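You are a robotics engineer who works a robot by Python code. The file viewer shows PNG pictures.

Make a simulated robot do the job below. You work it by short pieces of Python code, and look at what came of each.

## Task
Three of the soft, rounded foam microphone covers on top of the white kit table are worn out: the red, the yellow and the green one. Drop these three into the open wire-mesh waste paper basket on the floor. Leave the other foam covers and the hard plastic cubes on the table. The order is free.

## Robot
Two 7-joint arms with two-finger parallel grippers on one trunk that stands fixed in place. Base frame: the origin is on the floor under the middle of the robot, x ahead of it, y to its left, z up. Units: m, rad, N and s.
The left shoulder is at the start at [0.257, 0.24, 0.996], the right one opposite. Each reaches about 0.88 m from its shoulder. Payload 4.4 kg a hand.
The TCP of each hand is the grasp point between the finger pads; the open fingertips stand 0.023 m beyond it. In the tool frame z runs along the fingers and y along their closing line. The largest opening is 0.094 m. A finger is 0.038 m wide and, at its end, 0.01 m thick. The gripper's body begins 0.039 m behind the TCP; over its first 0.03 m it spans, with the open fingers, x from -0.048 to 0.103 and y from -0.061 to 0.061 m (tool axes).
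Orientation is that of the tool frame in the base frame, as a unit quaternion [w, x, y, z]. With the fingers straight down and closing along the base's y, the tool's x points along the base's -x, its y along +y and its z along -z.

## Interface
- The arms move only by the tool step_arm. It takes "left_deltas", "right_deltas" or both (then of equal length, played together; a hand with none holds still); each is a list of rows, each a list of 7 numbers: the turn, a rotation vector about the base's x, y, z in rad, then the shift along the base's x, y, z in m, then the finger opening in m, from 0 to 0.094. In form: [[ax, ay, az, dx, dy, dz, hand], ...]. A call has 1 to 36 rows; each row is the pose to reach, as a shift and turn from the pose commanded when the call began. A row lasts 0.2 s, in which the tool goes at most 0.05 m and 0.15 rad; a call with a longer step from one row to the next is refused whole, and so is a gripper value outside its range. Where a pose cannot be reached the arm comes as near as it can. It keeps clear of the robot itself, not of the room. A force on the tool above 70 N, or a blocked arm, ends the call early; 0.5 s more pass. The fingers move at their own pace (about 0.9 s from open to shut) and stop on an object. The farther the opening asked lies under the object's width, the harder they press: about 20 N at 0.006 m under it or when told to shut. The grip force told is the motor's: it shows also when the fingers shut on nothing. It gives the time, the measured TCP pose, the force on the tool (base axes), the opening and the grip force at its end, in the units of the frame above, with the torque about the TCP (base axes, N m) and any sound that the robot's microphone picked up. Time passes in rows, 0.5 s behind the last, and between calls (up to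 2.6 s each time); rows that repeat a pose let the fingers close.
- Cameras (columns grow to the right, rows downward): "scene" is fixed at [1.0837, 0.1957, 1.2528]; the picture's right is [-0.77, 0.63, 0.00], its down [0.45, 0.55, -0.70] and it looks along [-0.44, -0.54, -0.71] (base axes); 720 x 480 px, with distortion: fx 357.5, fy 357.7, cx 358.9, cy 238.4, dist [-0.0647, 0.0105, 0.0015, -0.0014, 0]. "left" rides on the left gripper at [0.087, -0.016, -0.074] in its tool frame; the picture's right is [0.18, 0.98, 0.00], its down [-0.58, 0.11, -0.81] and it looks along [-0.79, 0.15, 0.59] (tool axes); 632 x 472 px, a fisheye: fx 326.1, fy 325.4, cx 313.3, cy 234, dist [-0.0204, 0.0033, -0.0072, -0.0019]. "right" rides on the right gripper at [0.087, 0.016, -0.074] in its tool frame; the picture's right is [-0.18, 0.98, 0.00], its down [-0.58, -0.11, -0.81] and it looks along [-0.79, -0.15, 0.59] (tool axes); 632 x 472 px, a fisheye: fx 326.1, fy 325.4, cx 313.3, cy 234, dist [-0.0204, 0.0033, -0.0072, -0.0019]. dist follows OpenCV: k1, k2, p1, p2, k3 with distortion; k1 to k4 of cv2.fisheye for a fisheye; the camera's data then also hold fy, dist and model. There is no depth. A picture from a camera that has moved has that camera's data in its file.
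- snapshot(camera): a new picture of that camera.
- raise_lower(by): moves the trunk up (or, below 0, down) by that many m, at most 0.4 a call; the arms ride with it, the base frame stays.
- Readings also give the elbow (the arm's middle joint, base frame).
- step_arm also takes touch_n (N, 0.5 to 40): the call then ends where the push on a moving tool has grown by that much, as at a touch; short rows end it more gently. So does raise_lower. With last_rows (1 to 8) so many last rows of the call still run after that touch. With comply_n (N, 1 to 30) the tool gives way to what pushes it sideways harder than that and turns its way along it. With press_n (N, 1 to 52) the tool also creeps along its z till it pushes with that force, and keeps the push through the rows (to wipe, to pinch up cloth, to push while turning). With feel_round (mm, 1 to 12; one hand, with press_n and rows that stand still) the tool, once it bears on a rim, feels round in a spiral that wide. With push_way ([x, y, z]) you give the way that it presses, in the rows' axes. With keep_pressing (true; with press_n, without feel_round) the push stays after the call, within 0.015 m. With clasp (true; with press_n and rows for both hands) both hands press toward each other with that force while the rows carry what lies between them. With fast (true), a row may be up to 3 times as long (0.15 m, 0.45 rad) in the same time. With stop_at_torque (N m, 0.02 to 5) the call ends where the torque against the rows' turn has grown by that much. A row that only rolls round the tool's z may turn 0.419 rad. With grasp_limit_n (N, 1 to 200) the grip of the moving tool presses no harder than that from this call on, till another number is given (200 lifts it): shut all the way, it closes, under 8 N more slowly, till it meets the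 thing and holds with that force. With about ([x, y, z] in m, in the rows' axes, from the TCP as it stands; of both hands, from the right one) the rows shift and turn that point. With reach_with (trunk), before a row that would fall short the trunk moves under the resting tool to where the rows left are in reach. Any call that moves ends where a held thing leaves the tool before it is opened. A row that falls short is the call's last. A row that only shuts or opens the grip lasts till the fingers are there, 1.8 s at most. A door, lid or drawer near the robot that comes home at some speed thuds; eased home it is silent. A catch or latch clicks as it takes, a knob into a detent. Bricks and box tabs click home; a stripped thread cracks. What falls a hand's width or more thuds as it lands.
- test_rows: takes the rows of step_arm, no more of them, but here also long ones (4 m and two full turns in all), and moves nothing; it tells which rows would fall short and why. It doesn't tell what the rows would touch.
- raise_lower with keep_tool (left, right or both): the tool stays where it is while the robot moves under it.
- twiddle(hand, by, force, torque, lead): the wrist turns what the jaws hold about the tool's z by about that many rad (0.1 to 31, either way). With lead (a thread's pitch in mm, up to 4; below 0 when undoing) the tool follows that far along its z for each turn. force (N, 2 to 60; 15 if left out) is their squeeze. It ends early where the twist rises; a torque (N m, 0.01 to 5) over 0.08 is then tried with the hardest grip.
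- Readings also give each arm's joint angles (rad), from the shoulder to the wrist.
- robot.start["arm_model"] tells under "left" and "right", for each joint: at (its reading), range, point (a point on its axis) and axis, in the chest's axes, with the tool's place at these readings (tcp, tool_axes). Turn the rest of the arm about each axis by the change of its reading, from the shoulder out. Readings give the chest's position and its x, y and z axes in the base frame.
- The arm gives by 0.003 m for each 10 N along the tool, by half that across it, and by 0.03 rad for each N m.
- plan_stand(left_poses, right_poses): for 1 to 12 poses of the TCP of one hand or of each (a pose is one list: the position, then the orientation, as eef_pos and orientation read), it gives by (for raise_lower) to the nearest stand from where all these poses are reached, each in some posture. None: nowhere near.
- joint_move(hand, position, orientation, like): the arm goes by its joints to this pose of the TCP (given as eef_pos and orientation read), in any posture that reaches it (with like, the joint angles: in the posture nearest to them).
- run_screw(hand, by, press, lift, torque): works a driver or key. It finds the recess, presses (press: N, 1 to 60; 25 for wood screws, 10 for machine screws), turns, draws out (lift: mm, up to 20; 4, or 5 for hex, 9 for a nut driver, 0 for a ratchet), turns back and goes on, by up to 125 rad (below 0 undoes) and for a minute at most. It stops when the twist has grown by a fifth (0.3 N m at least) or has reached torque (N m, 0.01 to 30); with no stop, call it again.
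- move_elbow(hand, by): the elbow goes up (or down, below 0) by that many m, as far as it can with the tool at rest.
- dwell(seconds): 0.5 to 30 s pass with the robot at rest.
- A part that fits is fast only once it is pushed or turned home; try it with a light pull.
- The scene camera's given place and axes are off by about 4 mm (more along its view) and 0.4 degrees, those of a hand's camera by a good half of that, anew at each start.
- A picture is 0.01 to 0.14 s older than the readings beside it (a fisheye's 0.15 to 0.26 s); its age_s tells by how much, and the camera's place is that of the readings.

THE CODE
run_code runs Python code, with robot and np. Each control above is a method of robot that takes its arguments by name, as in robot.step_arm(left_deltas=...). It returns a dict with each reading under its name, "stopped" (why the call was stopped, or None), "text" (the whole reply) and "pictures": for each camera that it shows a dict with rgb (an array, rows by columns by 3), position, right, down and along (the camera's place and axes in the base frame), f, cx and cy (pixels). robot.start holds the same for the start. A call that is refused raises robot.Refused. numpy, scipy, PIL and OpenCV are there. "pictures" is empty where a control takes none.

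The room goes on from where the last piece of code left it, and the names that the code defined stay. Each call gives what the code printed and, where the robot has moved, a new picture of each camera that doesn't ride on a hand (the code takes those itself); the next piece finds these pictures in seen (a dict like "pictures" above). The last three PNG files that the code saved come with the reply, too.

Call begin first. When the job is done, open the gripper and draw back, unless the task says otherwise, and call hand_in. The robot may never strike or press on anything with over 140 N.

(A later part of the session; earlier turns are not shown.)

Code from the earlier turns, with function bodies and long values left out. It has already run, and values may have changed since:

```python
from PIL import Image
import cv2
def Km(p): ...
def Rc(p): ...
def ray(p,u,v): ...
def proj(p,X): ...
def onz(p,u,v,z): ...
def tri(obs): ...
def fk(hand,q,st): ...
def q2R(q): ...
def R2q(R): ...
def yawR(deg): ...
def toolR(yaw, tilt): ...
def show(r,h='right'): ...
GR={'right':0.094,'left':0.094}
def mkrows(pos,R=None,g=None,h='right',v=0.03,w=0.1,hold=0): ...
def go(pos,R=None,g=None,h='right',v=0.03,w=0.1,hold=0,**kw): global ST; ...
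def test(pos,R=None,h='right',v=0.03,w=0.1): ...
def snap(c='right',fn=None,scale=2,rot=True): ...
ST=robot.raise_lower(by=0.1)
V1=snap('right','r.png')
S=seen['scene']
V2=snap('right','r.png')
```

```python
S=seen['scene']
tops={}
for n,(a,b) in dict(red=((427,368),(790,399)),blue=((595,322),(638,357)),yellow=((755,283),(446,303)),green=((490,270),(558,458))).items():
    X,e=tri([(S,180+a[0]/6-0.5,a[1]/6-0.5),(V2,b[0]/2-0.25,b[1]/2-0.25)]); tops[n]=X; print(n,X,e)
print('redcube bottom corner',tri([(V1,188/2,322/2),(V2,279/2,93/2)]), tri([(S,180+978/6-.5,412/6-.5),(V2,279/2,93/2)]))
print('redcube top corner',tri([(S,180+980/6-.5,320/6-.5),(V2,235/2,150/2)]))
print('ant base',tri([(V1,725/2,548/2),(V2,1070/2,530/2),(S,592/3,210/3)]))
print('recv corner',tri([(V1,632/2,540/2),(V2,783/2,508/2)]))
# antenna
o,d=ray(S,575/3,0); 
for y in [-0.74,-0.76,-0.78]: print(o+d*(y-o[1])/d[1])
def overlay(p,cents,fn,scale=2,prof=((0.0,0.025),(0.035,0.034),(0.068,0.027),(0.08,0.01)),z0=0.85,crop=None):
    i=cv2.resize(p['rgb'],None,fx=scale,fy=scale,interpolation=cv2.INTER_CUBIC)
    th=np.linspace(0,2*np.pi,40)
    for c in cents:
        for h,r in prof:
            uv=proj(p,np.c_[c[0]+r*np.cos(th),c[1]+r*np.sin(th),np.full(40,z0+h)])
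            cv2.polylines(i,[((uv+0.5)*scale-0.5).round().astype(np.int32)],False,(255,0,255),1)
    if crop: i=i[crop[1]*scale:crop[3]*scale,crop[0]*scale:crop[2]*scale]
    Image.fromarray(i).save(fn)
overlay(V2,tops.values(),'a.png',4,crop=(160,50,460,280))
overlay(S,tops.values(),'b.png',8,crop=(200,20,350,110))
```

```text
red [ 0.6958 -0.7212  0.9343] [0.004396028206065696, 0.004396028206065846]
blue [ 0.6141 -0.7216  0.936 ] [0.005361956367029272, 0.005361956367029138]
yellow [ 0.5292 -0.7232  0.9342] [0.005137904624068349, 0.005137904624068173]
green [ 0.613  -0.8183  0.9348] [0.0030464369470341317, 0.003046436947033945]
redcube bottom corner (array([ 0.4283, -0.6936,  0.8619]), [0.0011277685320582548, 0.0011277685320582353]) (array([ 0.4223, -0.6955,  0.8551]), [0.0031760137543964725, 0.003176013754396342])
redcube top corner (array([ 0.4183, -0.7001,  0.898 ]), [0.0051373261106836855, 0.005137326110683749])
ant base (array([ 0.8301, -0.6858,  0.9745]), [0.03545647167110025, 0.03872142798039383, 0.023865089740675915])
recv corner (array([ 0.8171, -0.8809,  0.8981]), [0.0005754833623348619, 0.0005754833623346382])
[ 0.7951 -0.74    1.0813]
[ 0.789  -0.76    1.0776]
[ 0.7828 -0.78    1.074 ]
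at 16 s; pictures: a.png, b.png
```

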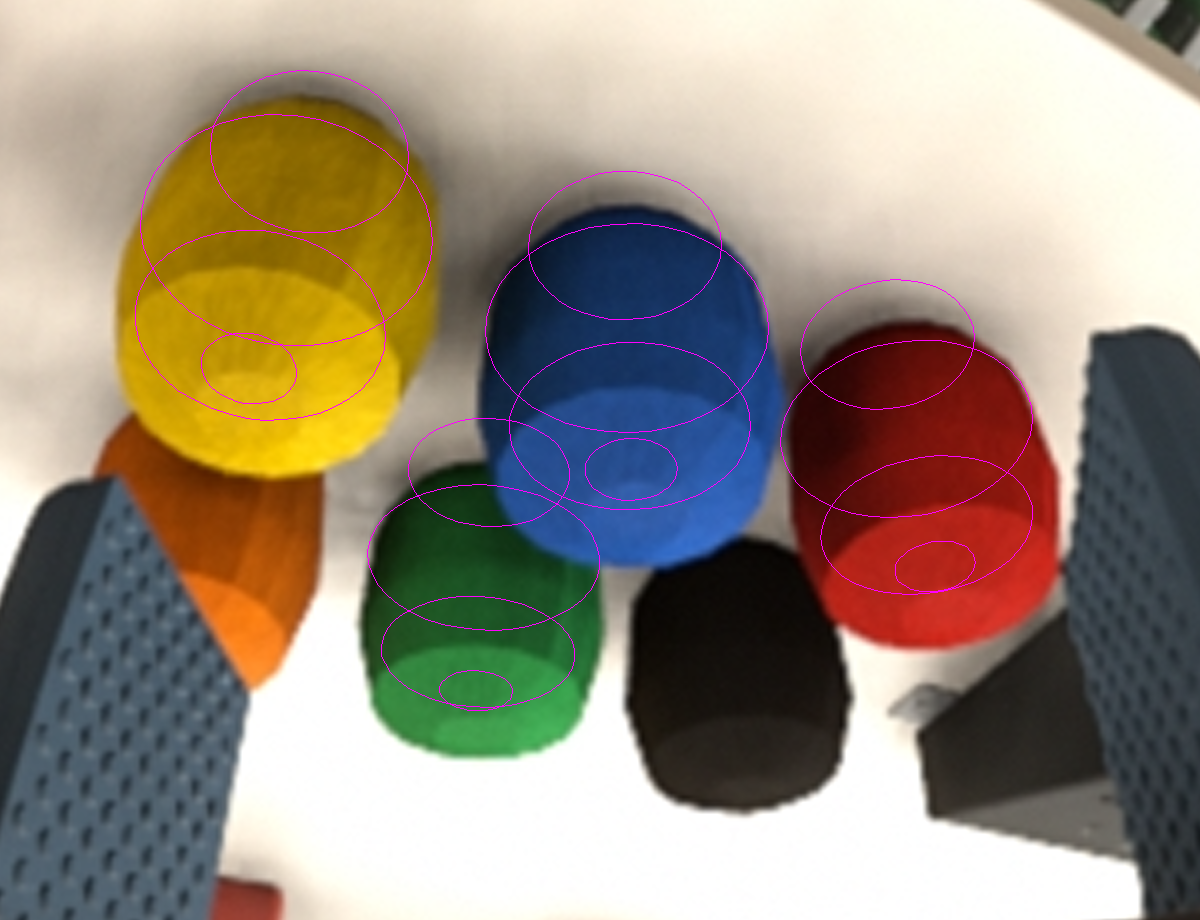

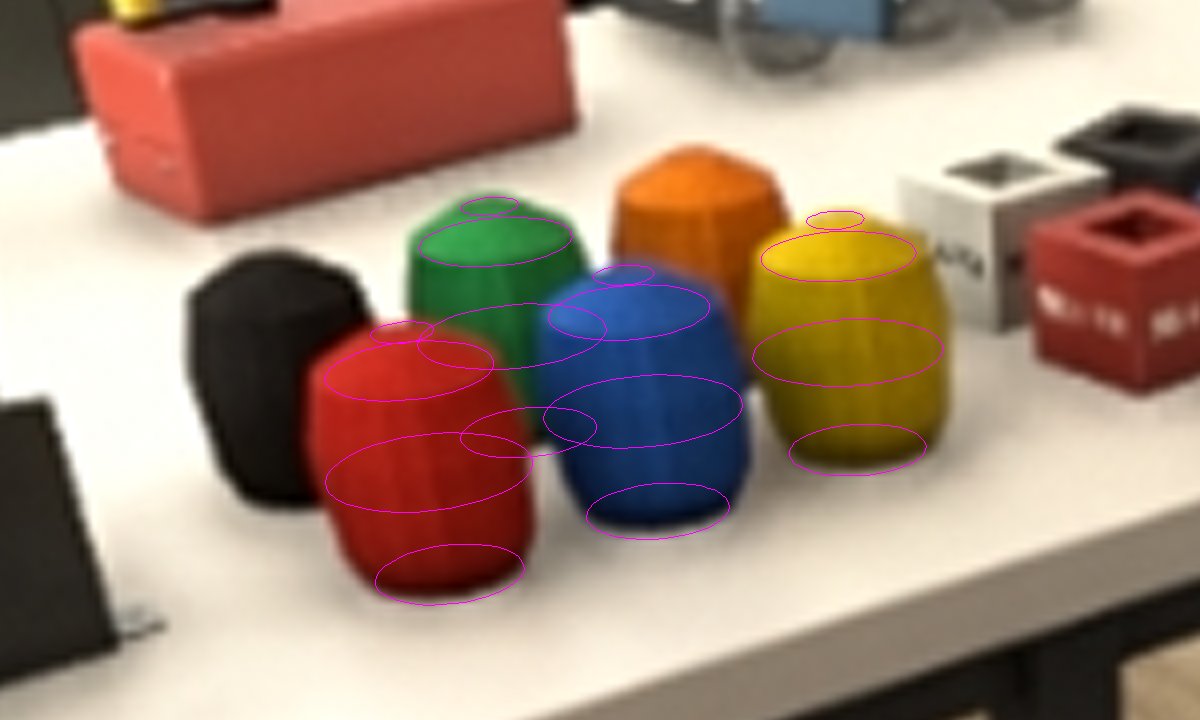

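```python
test((0.64,-0.58,1.05),toolR(-75,5))
go((0.64,-0.58,1.05),toolR(-75,5))
robot.dwell(seconds=0.5)
V3=snap('right','r.png')
test((0.52,-0.70,1.06),toolR(-30,0))
go((0.52,-0.70,1.06),toolR(-30,0))
robot.dwell(seconds=0.5)
V4=snap('right','r2.png')
```

```text
every row is in reach
stop None t 17.8 pos [0.6397, -0.5822, 1.0537] q [0.032, 0.61, 0.791, -0.028] F [0.7, -0.8, -0.2] w 0.0939 gf 0.0
  elbow [0.2951, -0.5957, 1.1581] j [0.988, 1.702, -0.347, 1.511, 1.597, -1.721, 1.48] chest [0.1449, 0.001, 1.1176]
   ["right joints allow a turn about the tool's z of: [1.396, -4.363]"]
every row is in reach
stop None t 20.4 pos [0.5189, -0.7008, 1.059] q [0.003, 0.259, 0.966, 0.004] F [0.0, -0.9, 0.3] w 0.0939 gf 0.1
  elbow [0.2104, -0.5633, 1.3016] j [0.815, 2.208, -0.833, 1.45, 2.241, -1.274, 0.173] chest [0.1449, 0.0011, 1.1175]
   ["right joints allow a turn about the tool's z of: [3.142, -3.142]"]
at 21 s; pictures: scene, r.png, r2.png
```

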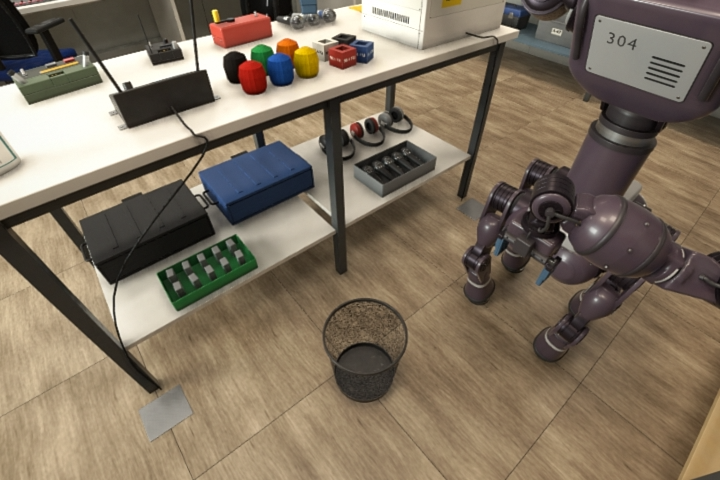

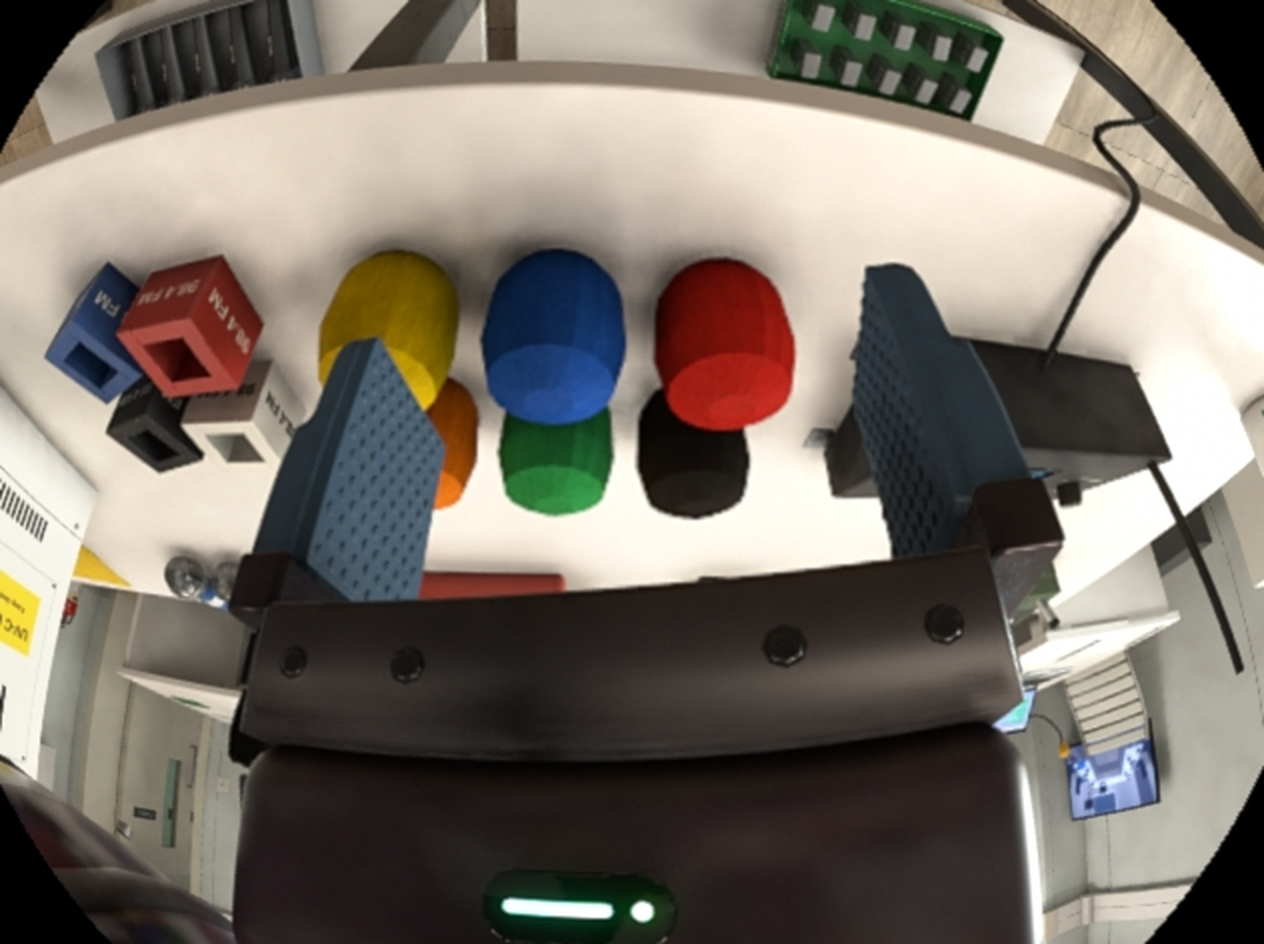

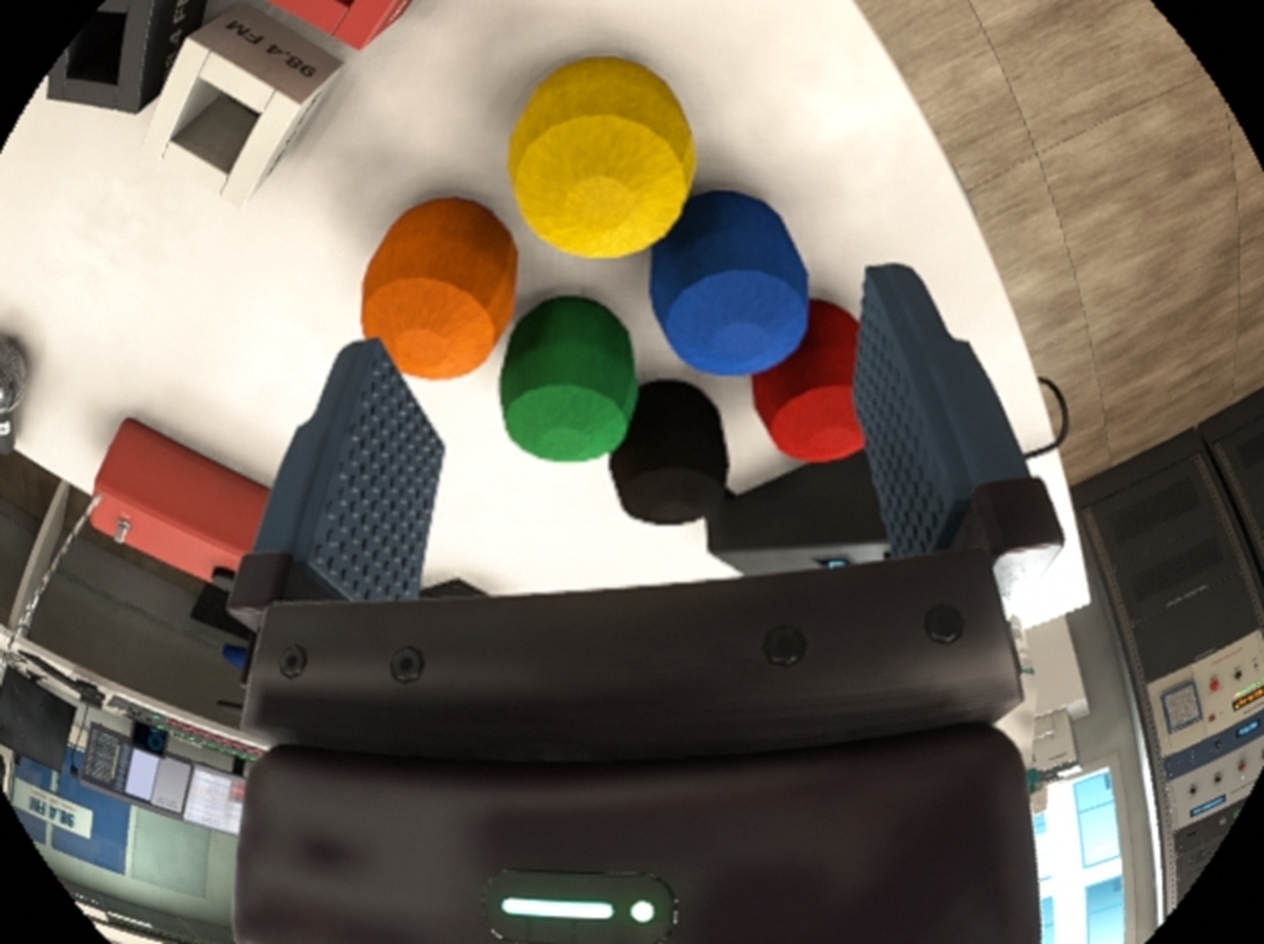

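```python
def T(*obs): return tri([(p,u/2-.25,v/2-.25) for p,u,v in obs])
obs=dict(red=[(V2,790,399),(V3,729,409),(V4,828,442)],
 blue=[(V2,638,357),(V3,556,402),(V4,740,343)],
 yellow=[(V2,446,303),(V4,603,202)],
 green=[(V2,558,458),(V3,556,502),(V4,568,438)],
 orange=[(V4,432,348),(V3,425,492)],
 black=[(V2,692,490),(V3,697,505),(V4,670,510)])
for n,o in obs.items():
    X,e=T(*o); tops[n]=X; print(n,X,np.array(e))
print('cube bottom',T((V1,188,322),(V2,279,93),(V3,222,257)))
print('white cube bottom',T((V2,267,238),(V3,271,360),(V4,343,64)))
print('recv corner',T((V1,632,540),(V2,783,508),(V3,832,495),(V4,709,549)))
print('ant near',tri([(V1,725/2,552/2),(S,592/3,210/3)]))
print('ant far base',tri([(V3,1152/2,465/2),(V2,1070/2,530/2),(S,362/3,276/3)]),'tip',tri([(V3,1240/2,671/2),(V2,1129/2,710/2),(S,211/3,58/3)]))
prof=((0.0,0.026),(0.035,0.036),(0.066,0.03),(0.078,0.011))
overlay(V4,tops.values(),'a.png',4,prof=prof,z0=0.862,crop=(160,10,460,280))
overlay(V3,tops.values(),'b.png',4,prof=prof,z0=0.862,crop=(140,100,440,280))
```

```text
red [ 0.6999 -0.7259  0.9371] [0.0015 0.0004 0.0018]
blue [ 0.6183 -0.7258  0.9371] [0.0011 0.0007 0.0005]
yellow [ 0.5316 -0.7218  0.9411] [0.0004 0.0004]
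green [ 0.6162 -0.8225  0.9361] [0.0014 0.0007 0.0008]
orange [ 0.537  -0.8263  0.9315] [0.001 0.001]
black [ 0.7012 -0.8261  0.9347] [0.0002 0.0004 0.0006]
cube bottom (array([ 0.4284, -0.6907,  0.8643]), [0.001823324841275322, 0.0011014099852274528, 0.0013064687074208165])
white cube bottom (array([ 0.4289, -0.7802,  0.8661]), [0.0012899558161068943, 0.0020000081041633543, 0.0009537874399487935])
recv corner (array([ 0.8118, -0.8732,  0.8998]), [0.001805565053391682, 0.0022869785071644366, 0.0009467698324382568, 0.0021566018483037274])
ant near (array([ 0.8277, -0.7389,  0.9434]), [0.0077940823592951925, 0.007794082359295443])
ant far base (array([ 1.0085, -0.7413,  0.9431]), [0.004276813278728281, 0.006337179969885602, 0.01059441480885282]) tip (array([ 1.0353, -0.7365,  1.0973]), [0.004791404068991284, 0.005374238912153526, 0.009750830497100222])
at 21 s; pictures: a.png, b.png
```

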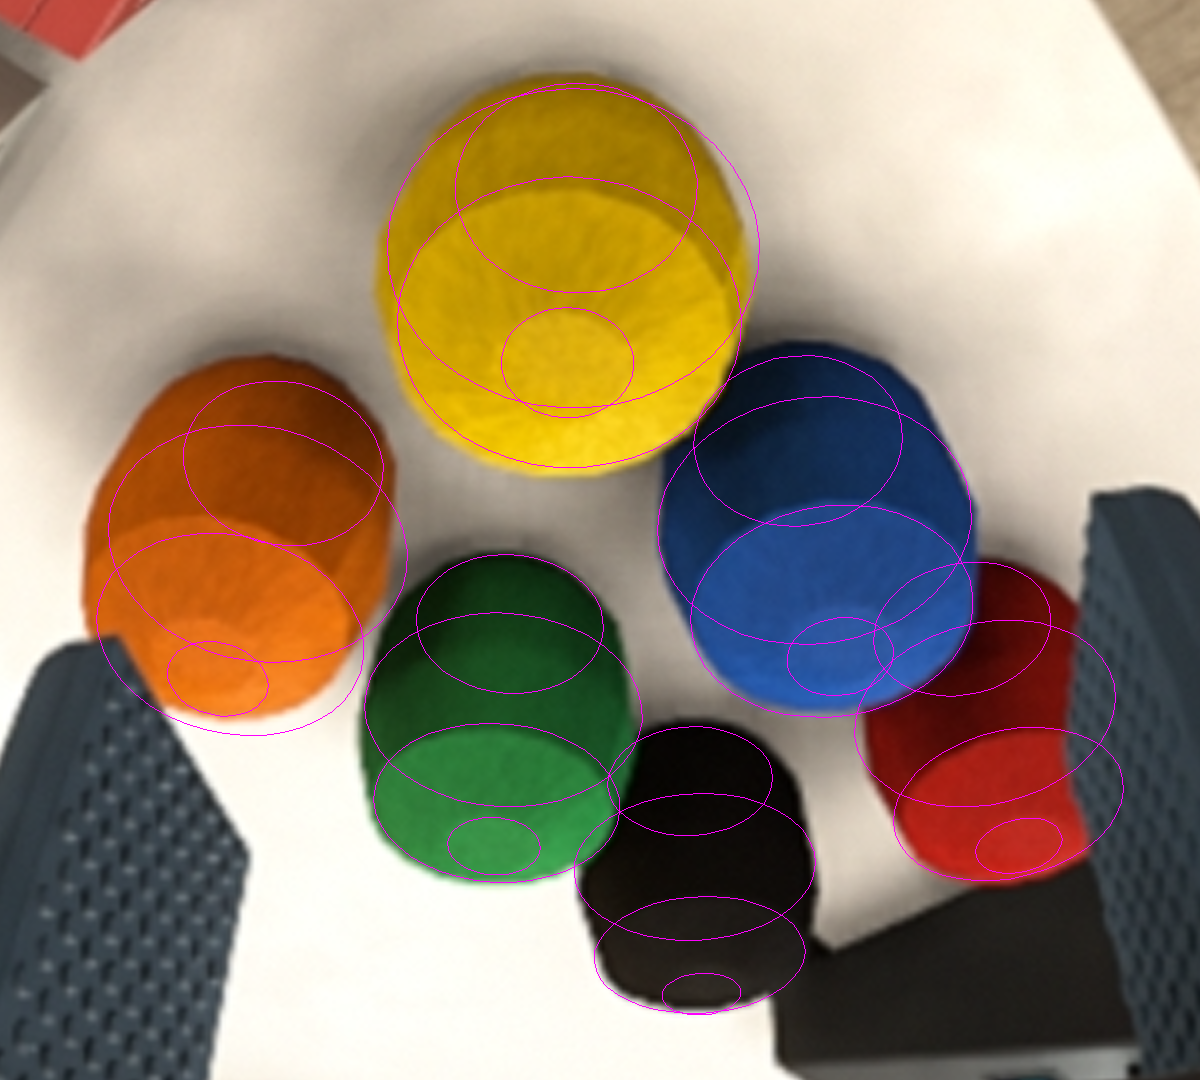

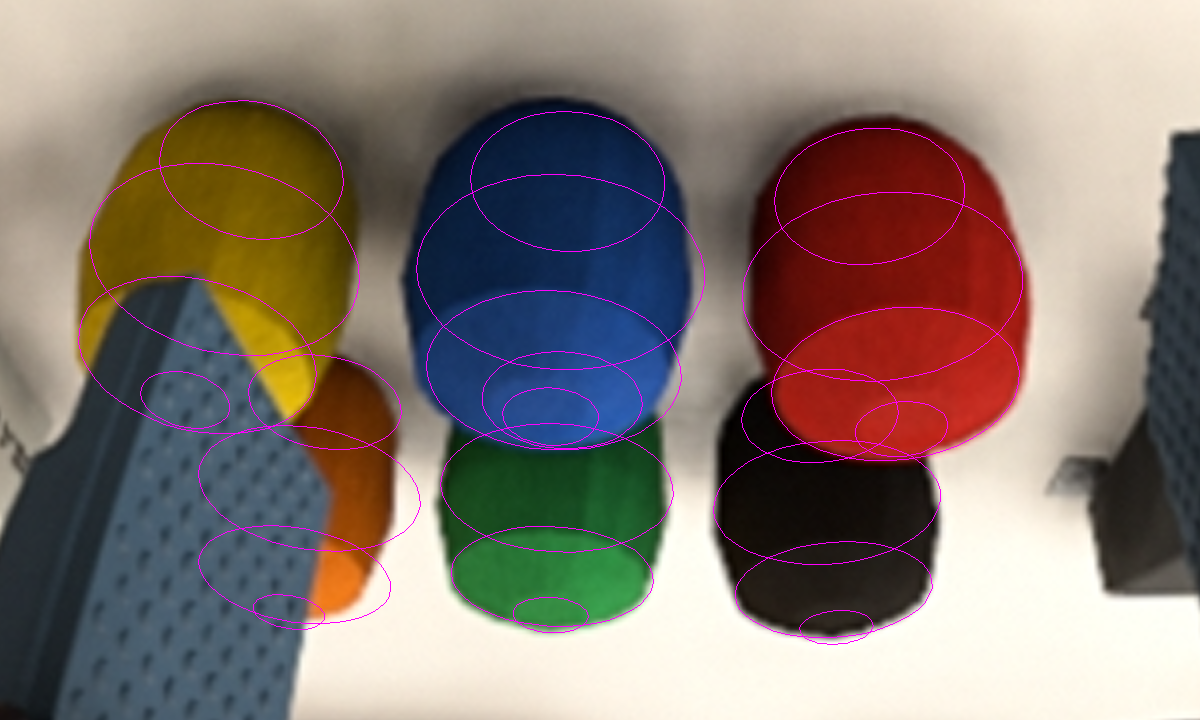

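```python
C=dict(red=(0.700,-0.725),blue=(0.617,-0.724),yellow=(0.531,-0.723),green=(0.615,-0.822),orange=(0.531,-0.823),black=(0.700,-0.824))
Z0=0.861
ph=np.array([0,0.012,0.03,0.048,0.066,0.078]); pr=np.array([0.027,0.033,0.036,0.0355,0.031,0.011])
hh=np.linspace(0,0.078,40); prof2=np.vstack([np.c_[np.interp(hh,ph,pr),hh],np.c_[np.linspace(0,0.011,5),np.full(5,0.078)]])
def dcover(Pn,c):
    r=np.hypot(Pn[:,0]-c[0],Pn[:,1]-c[1]); h=Pn[:,2]-Z0
    d=np.sqrt((r[:,None]-prof2[:,0])**2+(h[:,None]-prof2[:,1])**2).min(1)
    ins=(h<0.078)&(r<np.interp(h,ph,pr))
    return np.where(ins,-d,d).min()
def box(x0,x1,y0,y1,z0,z1,s=0.005):
    g=np.meshgrid(*[np.linspace(a,b,max(2,int((b-a)/s)+1)) for a,b in((x0,x1),(y0,y1),(z0,z1))]); return np.stack([a.ravel() for a in g],1)
def gpts(w):
    f=np.vstack([box(-.019,.019,w/2,w/2+.01,0.003,.023),box(-.019,.019,w/2,w/2+.015,-.039,0.003)])
    return np.vstack([f,f*[1,-1,1]]), box(-.048,.103,-.061,.061,-.045,-.039,0.008)
def clear(name,yaw,tilt,z,w,gone=()):
    R=toolR(yaw,tilt); p=np.array([*C[name],z]); f,b=gpts(w); out={}
    F=np.vstack([R.apply(f)+p-R.apply([0,0,s]) for s in (0,0.015,0.03,0.045)]); B=R.apply(b)+p
    for n,c in C.items():
        if n in gone: continue
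        out[n]=(round(float(dcover(F,c))*1000),round(float(dcover(B,c))*1000))
    return {k:v for k,v in out.items() if min(v)<25}
for name,gone in [('red',()),('yellow',('red',)),('green',('red','yellow'))]:
    for tilt in (15,25):
        for yaw in (-15,-25,-35,-45,-55):
            print(name,tilt,yaw,clear(name,yaw,tilt,0.918,0.09,gone))
```

```text
red 15 -15 {'red': (9, 16), 'blue': (31, -4), 'yellow': (107, 23), 'black': (3, 33)}
red 15 -25 {'red': (9, 16), 'blue': (23, -4), 'yellow': (98, 14), 'black': (3, 34)}
red 15 -35 {'red': (9, 16), 'blue': (15, -1), 'yellow': (89, 15), 'black': (6, 34)}
red 15 -45 {'red': (9, 16), 'blue': (6, 1), 'black': (12, 37)}
red 15 -55 {'red': (9, 16), 'blue': (-4, 4), 'black': (21, 42)}
red 25 -15 {'red': (9, 16), 'blue': (27, -18), 'yellow': (98, 17), 'green': (32, 24), 'black': (4, 35)}
red 25 -25 {'red': (9, 16), 'blue': (19, -16), 'yellow': (89, 8), 'black': (2, 39)}
red 25 -35 {'red': (9, 16), 'blue': (11, -13), 'yellow': (81, 10), 'black': (4, 43)}
red 25 -45 {'red': (9, 16), 'blue': (3, -9), 'yellow': (75, 23), 'black': (10, 47)}
red 25 -55 {'red': (9, 16), 'blue': (-5, -4), 'black': (19, 52)}
yellow 15 -15 {'yellow': (9, 16), 'orange': (4, 33)}
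yellow 15 -25 {'blue': (19, 41), 'yellow': (9, 16), 'orange': (4, 34)}
yellow 15 -35 {'blue': (11, 37), 'yellow': (9, 16), 'orange': (7, 35)}
yellow 15 -45 {'blue': (2, 32), 'yellow': (9, 16), 'orange': (13, 38)}
yellow 15 -55 {'blue': (-6, 30), 'yellow': (9, 16), 'orange': (22, 43)}
yellow 25 -15 {'yellow': (9, 16), 'orange': (5, 35)}
yellow 25 -25 {'blue': (17, 50), 'yellow': (9, 16), 'orange': (3, 40)}
yellow 25 -35 {'blue': (8, 47), 'yellow': (9, 16), 'orange': (5, 43)}
yellow 25 -45 {'blue': (-1, 42), 'yellow': (9, 16), 'orange': (11, 47)}
yellow 25 -55 {'blue': (-8, 37), 'yellow': (9, 16), 'orange': (19, 52)}
green 15 -15 {'blue': (1, 21), 'green': (9, 16), 'orange': (31, -4)}
green 15 -25 {'blue': (2, 15), 'green': (9, 16), 'orange': (23, -4), 'black': (19, 41)}
green 15 -35 {'blue': (7, 8), 'green': (9, 16), 'orange': (15, -2), 'black': (11, 37)}
green 15 -45 {'blue': (16, 1), 'green': (9, 16), 'orange': (5, 1), 'black': (2, 32)}
green 15 -55 {'blue': (25, -4), 'green': (9, 16), 'orange': (-4, 5), 'black': (-6, 30)}
green 25 -15 {'blue': (0, 16), 'green': (9, 16), 'orange': (27, -18)}
green 25 -25 {'blue': (2, 8), 'green': (9, 16), 'orange': (18, -16), 'black': (16, 50)}
green 25 -35 {'blue': (5, -2), 'green': (9, 16), 'orange': (11, -12), 'black': (8, 47)}
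green 25 -45 {'blue': (12, -11), 'green': (9, 16), 'orange': (3, -9), 'black': (-1, 42)}
green 25 -55 {'blue': (21, -17), 'green': (9, 16), 'orange': (-6, -3), 'black': (-9, 37)}
at 21 s; pictures: none, as the robot has not moved
```

```python
for name,yaw in [('yellow',-33),('red',-38),('green',-36)]:
    for tilt in (0,8,15):
        R=toolR(yaw,tilt); p=np.array([*C[name],0.924]); up=p-R.apply([0,0,0.08])
        rows=[mkrows(up,R)[-1],mkrows(p,R)[-1]]
        print(name,tilt,robot.test_rows(right_deltas=rows)['text'], '|', robot.plan_stand(right_poses=[list(up)+R2q(R),list(p)+R2q(R)])['text'])
```

```text
yellow 0 every row is in reach | by: -0.1
yellow 8 every row is in reach | by: 0.0
yellow 15 every row is in reach | by: 0.0
red 0 every row is in reach | by: -0.1
red 8 every row is in reach | by: -0.1
red 15 every row is in reach | by: -0.1
green 0 every row is in reach | by: None
green 8 every row is in reach | by: -0.1
green 15 every row is in reach | by: -0.1
at 21 s; pictures: scene
```

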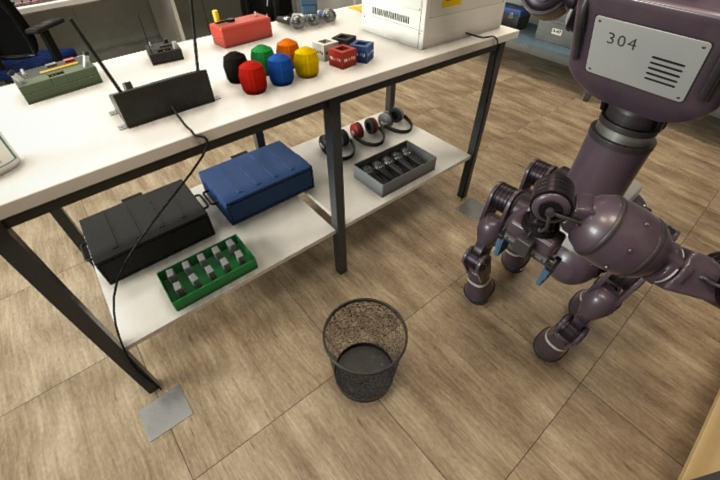

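```python
for name,yaw,gone in [('yellow',-33,()),('red',-38,('yellow',)),('green',-35,('red','yellow'))]:
    print(name,clear(name,yaw,8,0.921,0.088,gone))
Rg=toolR(-33,8); pg=np.array([*C['yellow'],0.921])
go(pg-Rg.apply([0,0,0.07]),Rg,g=0.088,v=0.02,hold=3)
robot.dwell(seconds=0.5)
H=snap('right')
prof=tuple(zip(ph,pr))
overlay(H,C.values(),'a.png',2,prof=prof,z0=Z0)
Image.fromarray(snap('scene')['rgb']).crop((200,0,400,110)).resize((1200,660),Image.LANCZOS).save('b.png')
```

```text
yellow {'blue': (15, 34), 'yellow': (8, 20), 'orange': (8, 31)}
red {'red': (8, 20), 'blue': (13, 11), 'black': (10, 31)}
green {'blue': (8, 16), 'green': (8, 20), 'orange': (15, 10), 'black': (13, 33)}
stop None t 22.3 pos [0.5221, -0.7164, 0.9904] q [0.067, 0.283, 0.956, -0.023] F [-0.4, 1.3, -1.2] w 0.0883 gf 0.0
  elbow [0.2158, -0.569, 1.2885] j [0.792, 2.176, -0.951, 1.525, 2.189, -0.969, 0.244] chest [0.1451, 0.0008, 1.1175]
   ["right joints allow a turn about the tool's z of: [3.142, -3.316]"]
at 23 s; pictures: scene, a.png, b.png
```

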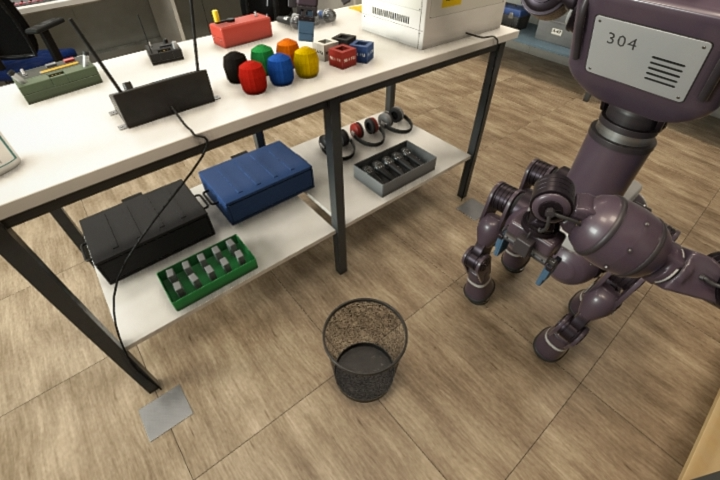

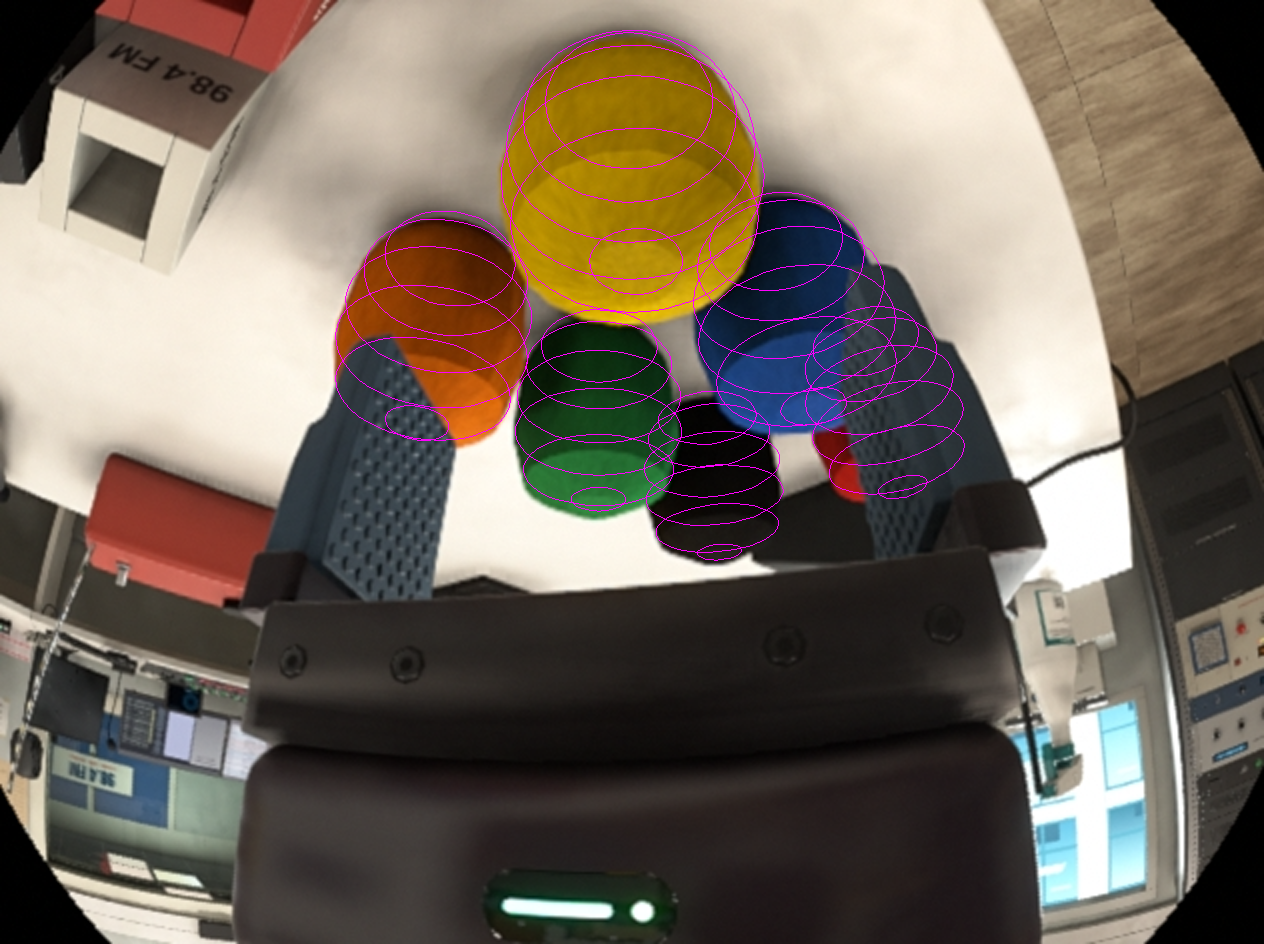

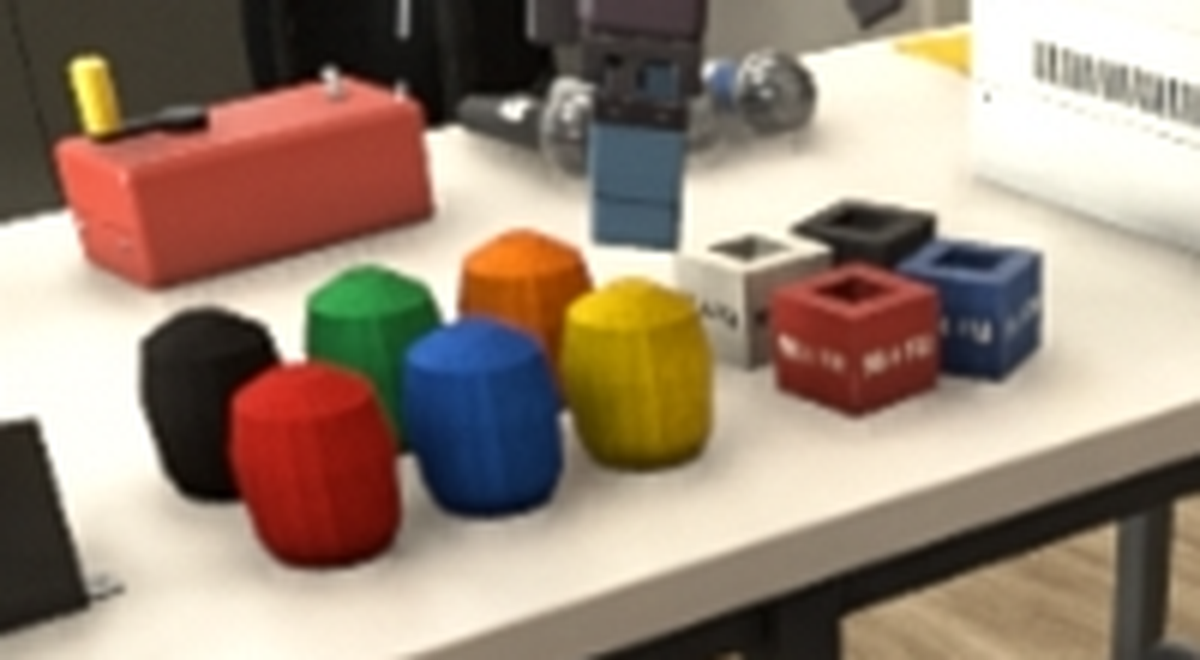

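```python
go(pg,Rg,v=0.006,touch_n=4)
robot.dwell(seconds=0.5)
def look():
    H=snap('right','a.png')
    Image.fromarray(snap('scene')['rgb']).crop((200,0,400,110)).resize((1200,660),Image.LANCZOS).save('b.png')
    return H
H=look()
```

```text
stop None t 26.1 pos [0.533, -0.7241, 0.9229] q [0.067, 0.284, 0.956, -0.019] F [0.5, -0.2, 0.4] w 0.0883 gf 0.0
  elbow [0.2359, -0.5858, 1.2465] j [0.754, 2.042, -0.956, 1.471, 2.114, -0.894, 0.269] chest [0.1451, 0.0009, 1.1175]
   ["right joints allow a turn about the tool's z of: [2.793, -3.142]"]
at 27 s; pictures: scene, a.png, b.png
```

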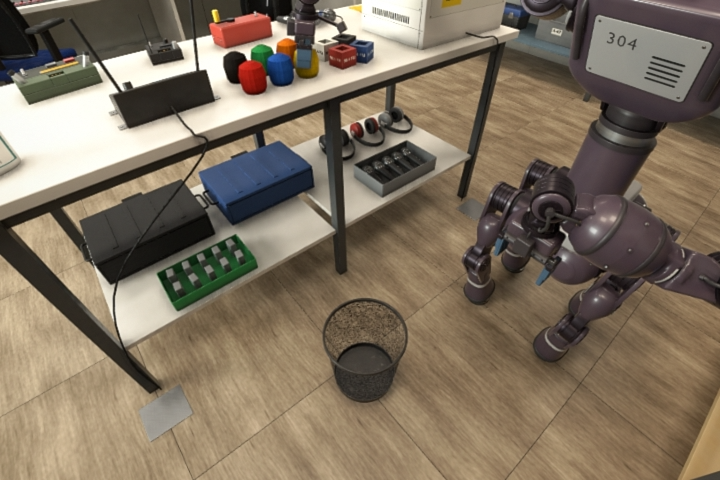

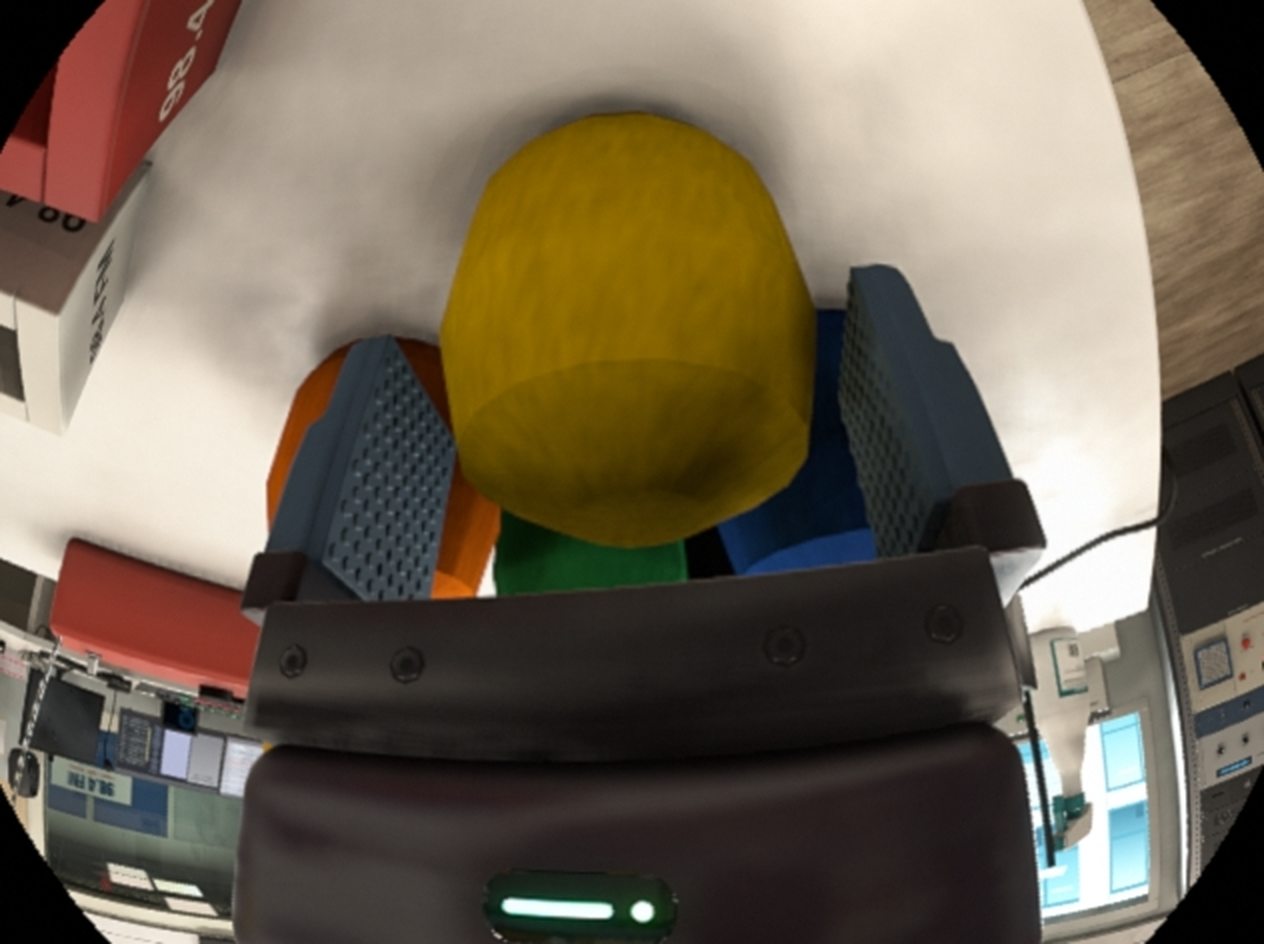

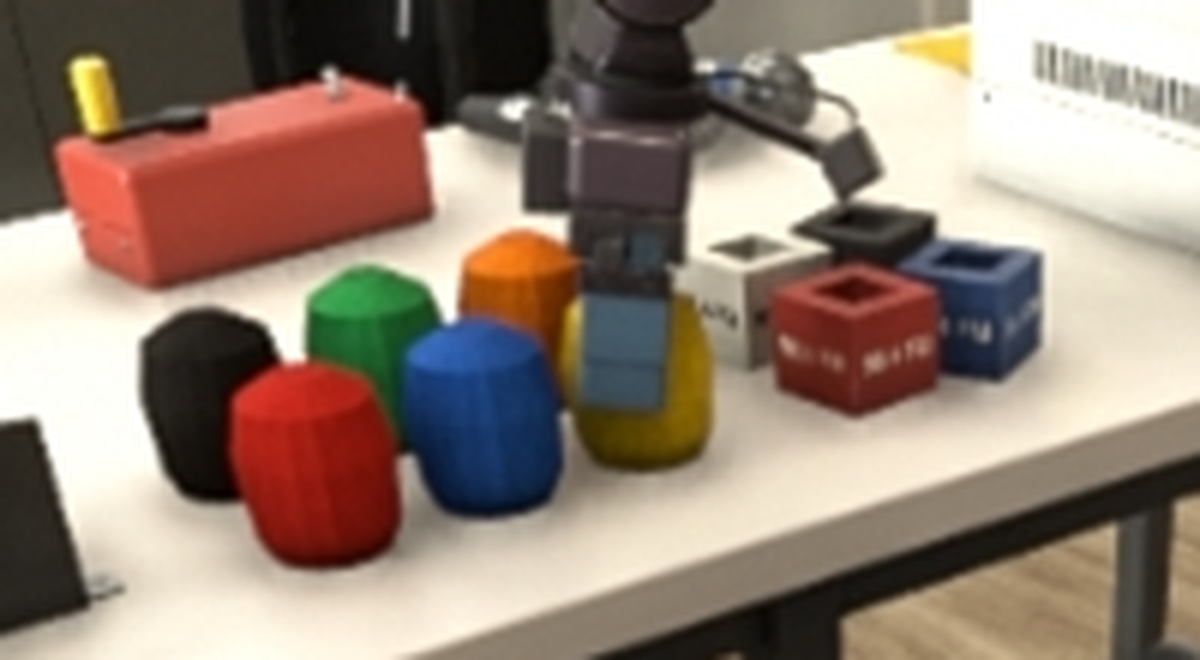

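```python
go((0.530,-0.722,0.917),Rg,v=0.004,touch_n=4)
def grip(g,**kw):
    global ST
    ST=robot.step_arm(right_deltas=[[0,0,0,0,0,0,g]]*3,**kw); GR['right']=g; show(ST)
grip(0.0,grasp_limit_n=7)
ST=robot.dwell(seconds=0.6); show(ST)
H=look()
```

```text
stop None t 27.5 pos [0.5295, -0.7228, 0.9136] q [0.067, 0.284, 0.956, -0.019] F [0.2, 0.6, -0.4] w 0.0883 gf 0.0
  elbow [0.2359, -0.5858, 1.2465] j [0.747, 2.04, -0.967, 1.485, 2.112, -0.871, 0.274] chest [0.145, 0.0009, 1.1175]
   ["right joints allow a turn about the tool's z of: [2.793, -3.316]"]
stop None t 31.0 pos [0.5293, -0.7221, 0.9151] q [0.067, 0.284, 0.956, -0.019] F [0.3, 0.8, 0.5] w 0.0587 gf 4.8
  elbow [0.2359, -0.5858, 1.2465] j [0.747, 2.044, -0.967, 1.485, 2.115, -0.871, 0.272] chest [0.145, 0.0009, 1.1175]
   ["right joints allow a turn about the tool's z of: [2.793, -3.316]"]
stop None t 31.6 pos [0.5293, -0.7221, 0.9152] q [0.067, 0.284, 0.956, -0.019] F [0.0, -0.2, 0.9] w 0.0583 gf 5.5
  elbow [0.2359, -0.5858, 1.2465] j [0.747, 2.044, -0.967, 1.485, 2.115, -0.871, 0.272] chest [0.145, 0.0009, 1.1175]
at 32 s; pictures: scene, a.png, b.png
```

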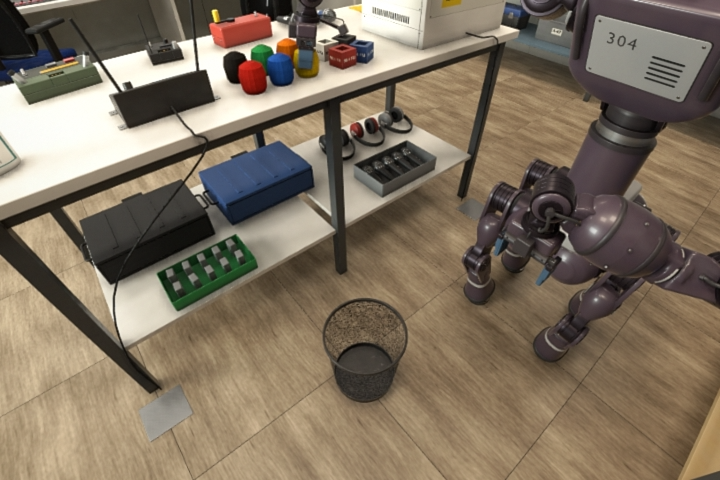

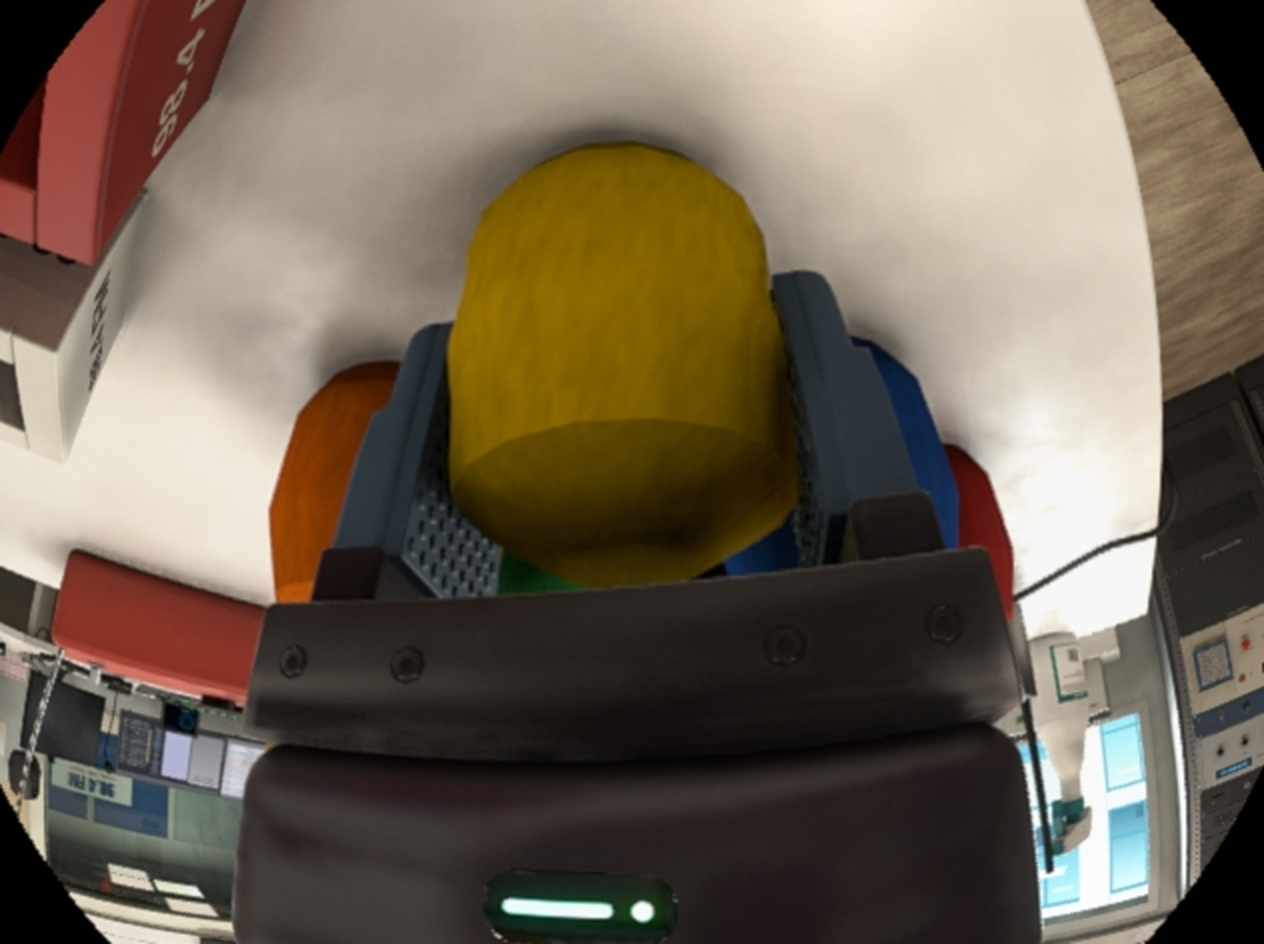

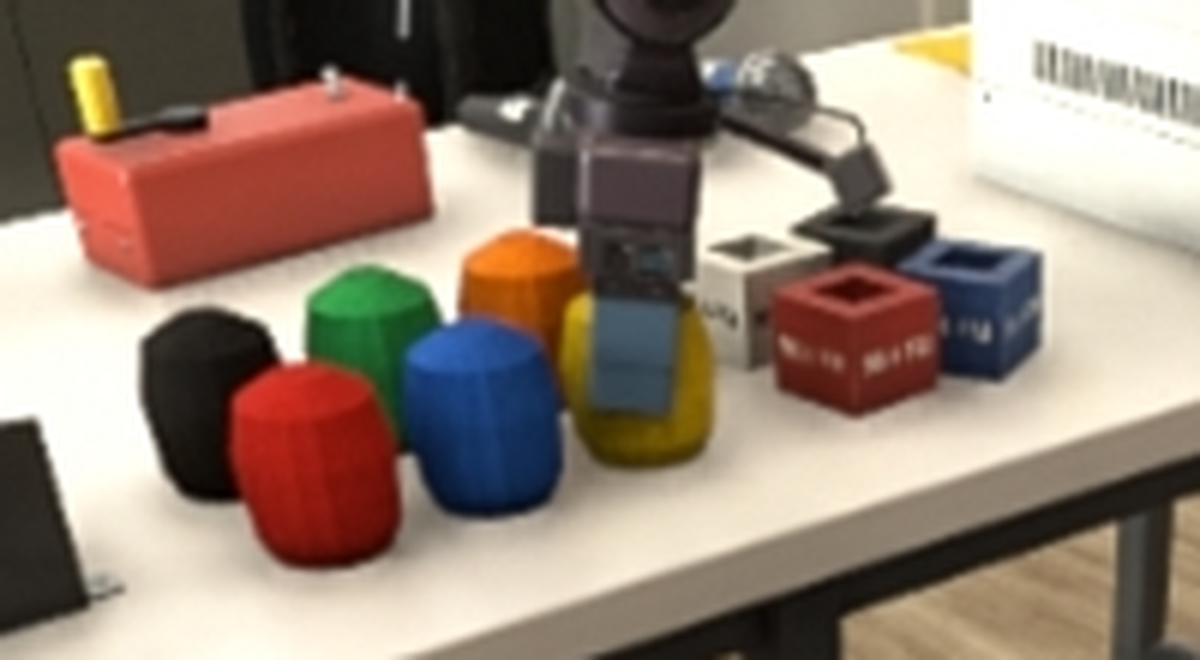

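```python
go((0.522,-0.716,0.97),Rg,v=0.01)
go((0.52,-0.70,1.04),Rg,v=0.015)
ST=robot.dwell(seconds=0.5); show(ST)
H=look()
```

```text
stop None t 33.7 pos [0.5195, -0.7156, 0.9715] q [0.068, 0.281, 0.957, -0.019] F [-0.7, 0.1, -0.4] w 0.0574 gf 5.7
  elbow [0.2208, -0.5705, 1.2827] j [0.777, 2.161, -0.972, 1.541, 2.19, -0.92, 0.236] chest [0.145, 0.0008, 1.1175]
   ["right joints allow a turn about the tool's z of: [3.142, -3.316]"]
stop None t 35.2 pos [0.5221, -0.7022, 1.0394] q [0.064, 0.284, 0.957, -0.018] F [0.4, 0.0, -0.1] w 0.0574 gf 5.3
  elbow [0.2052, -0.5577, 1.3108] j [0.817, 2.243, -0.906, 1.543, 2.225, -1.054, 0.25] chest [0.145, 0.0007, 1.1175]
   ["right joints allow a turn about the tool's z of: [3.142, -3.316]"]
stop None t 35.8 pos [0.522, -0.702, 1.0399] q [0.064, 0.284, 0.957, -0.018] F [1.0, 0.3, 0.1] w 0.0574 gf 5.8
  elbow [0.2044, -0.5573, 1.3118] j [0.817, 2.244, -0.906, 1.543, 2.227, -1.056, 0.25] chest [0.1451, 0.0009, 1.1175]
at 36 s; pictures: scene, a.png, b.png
```

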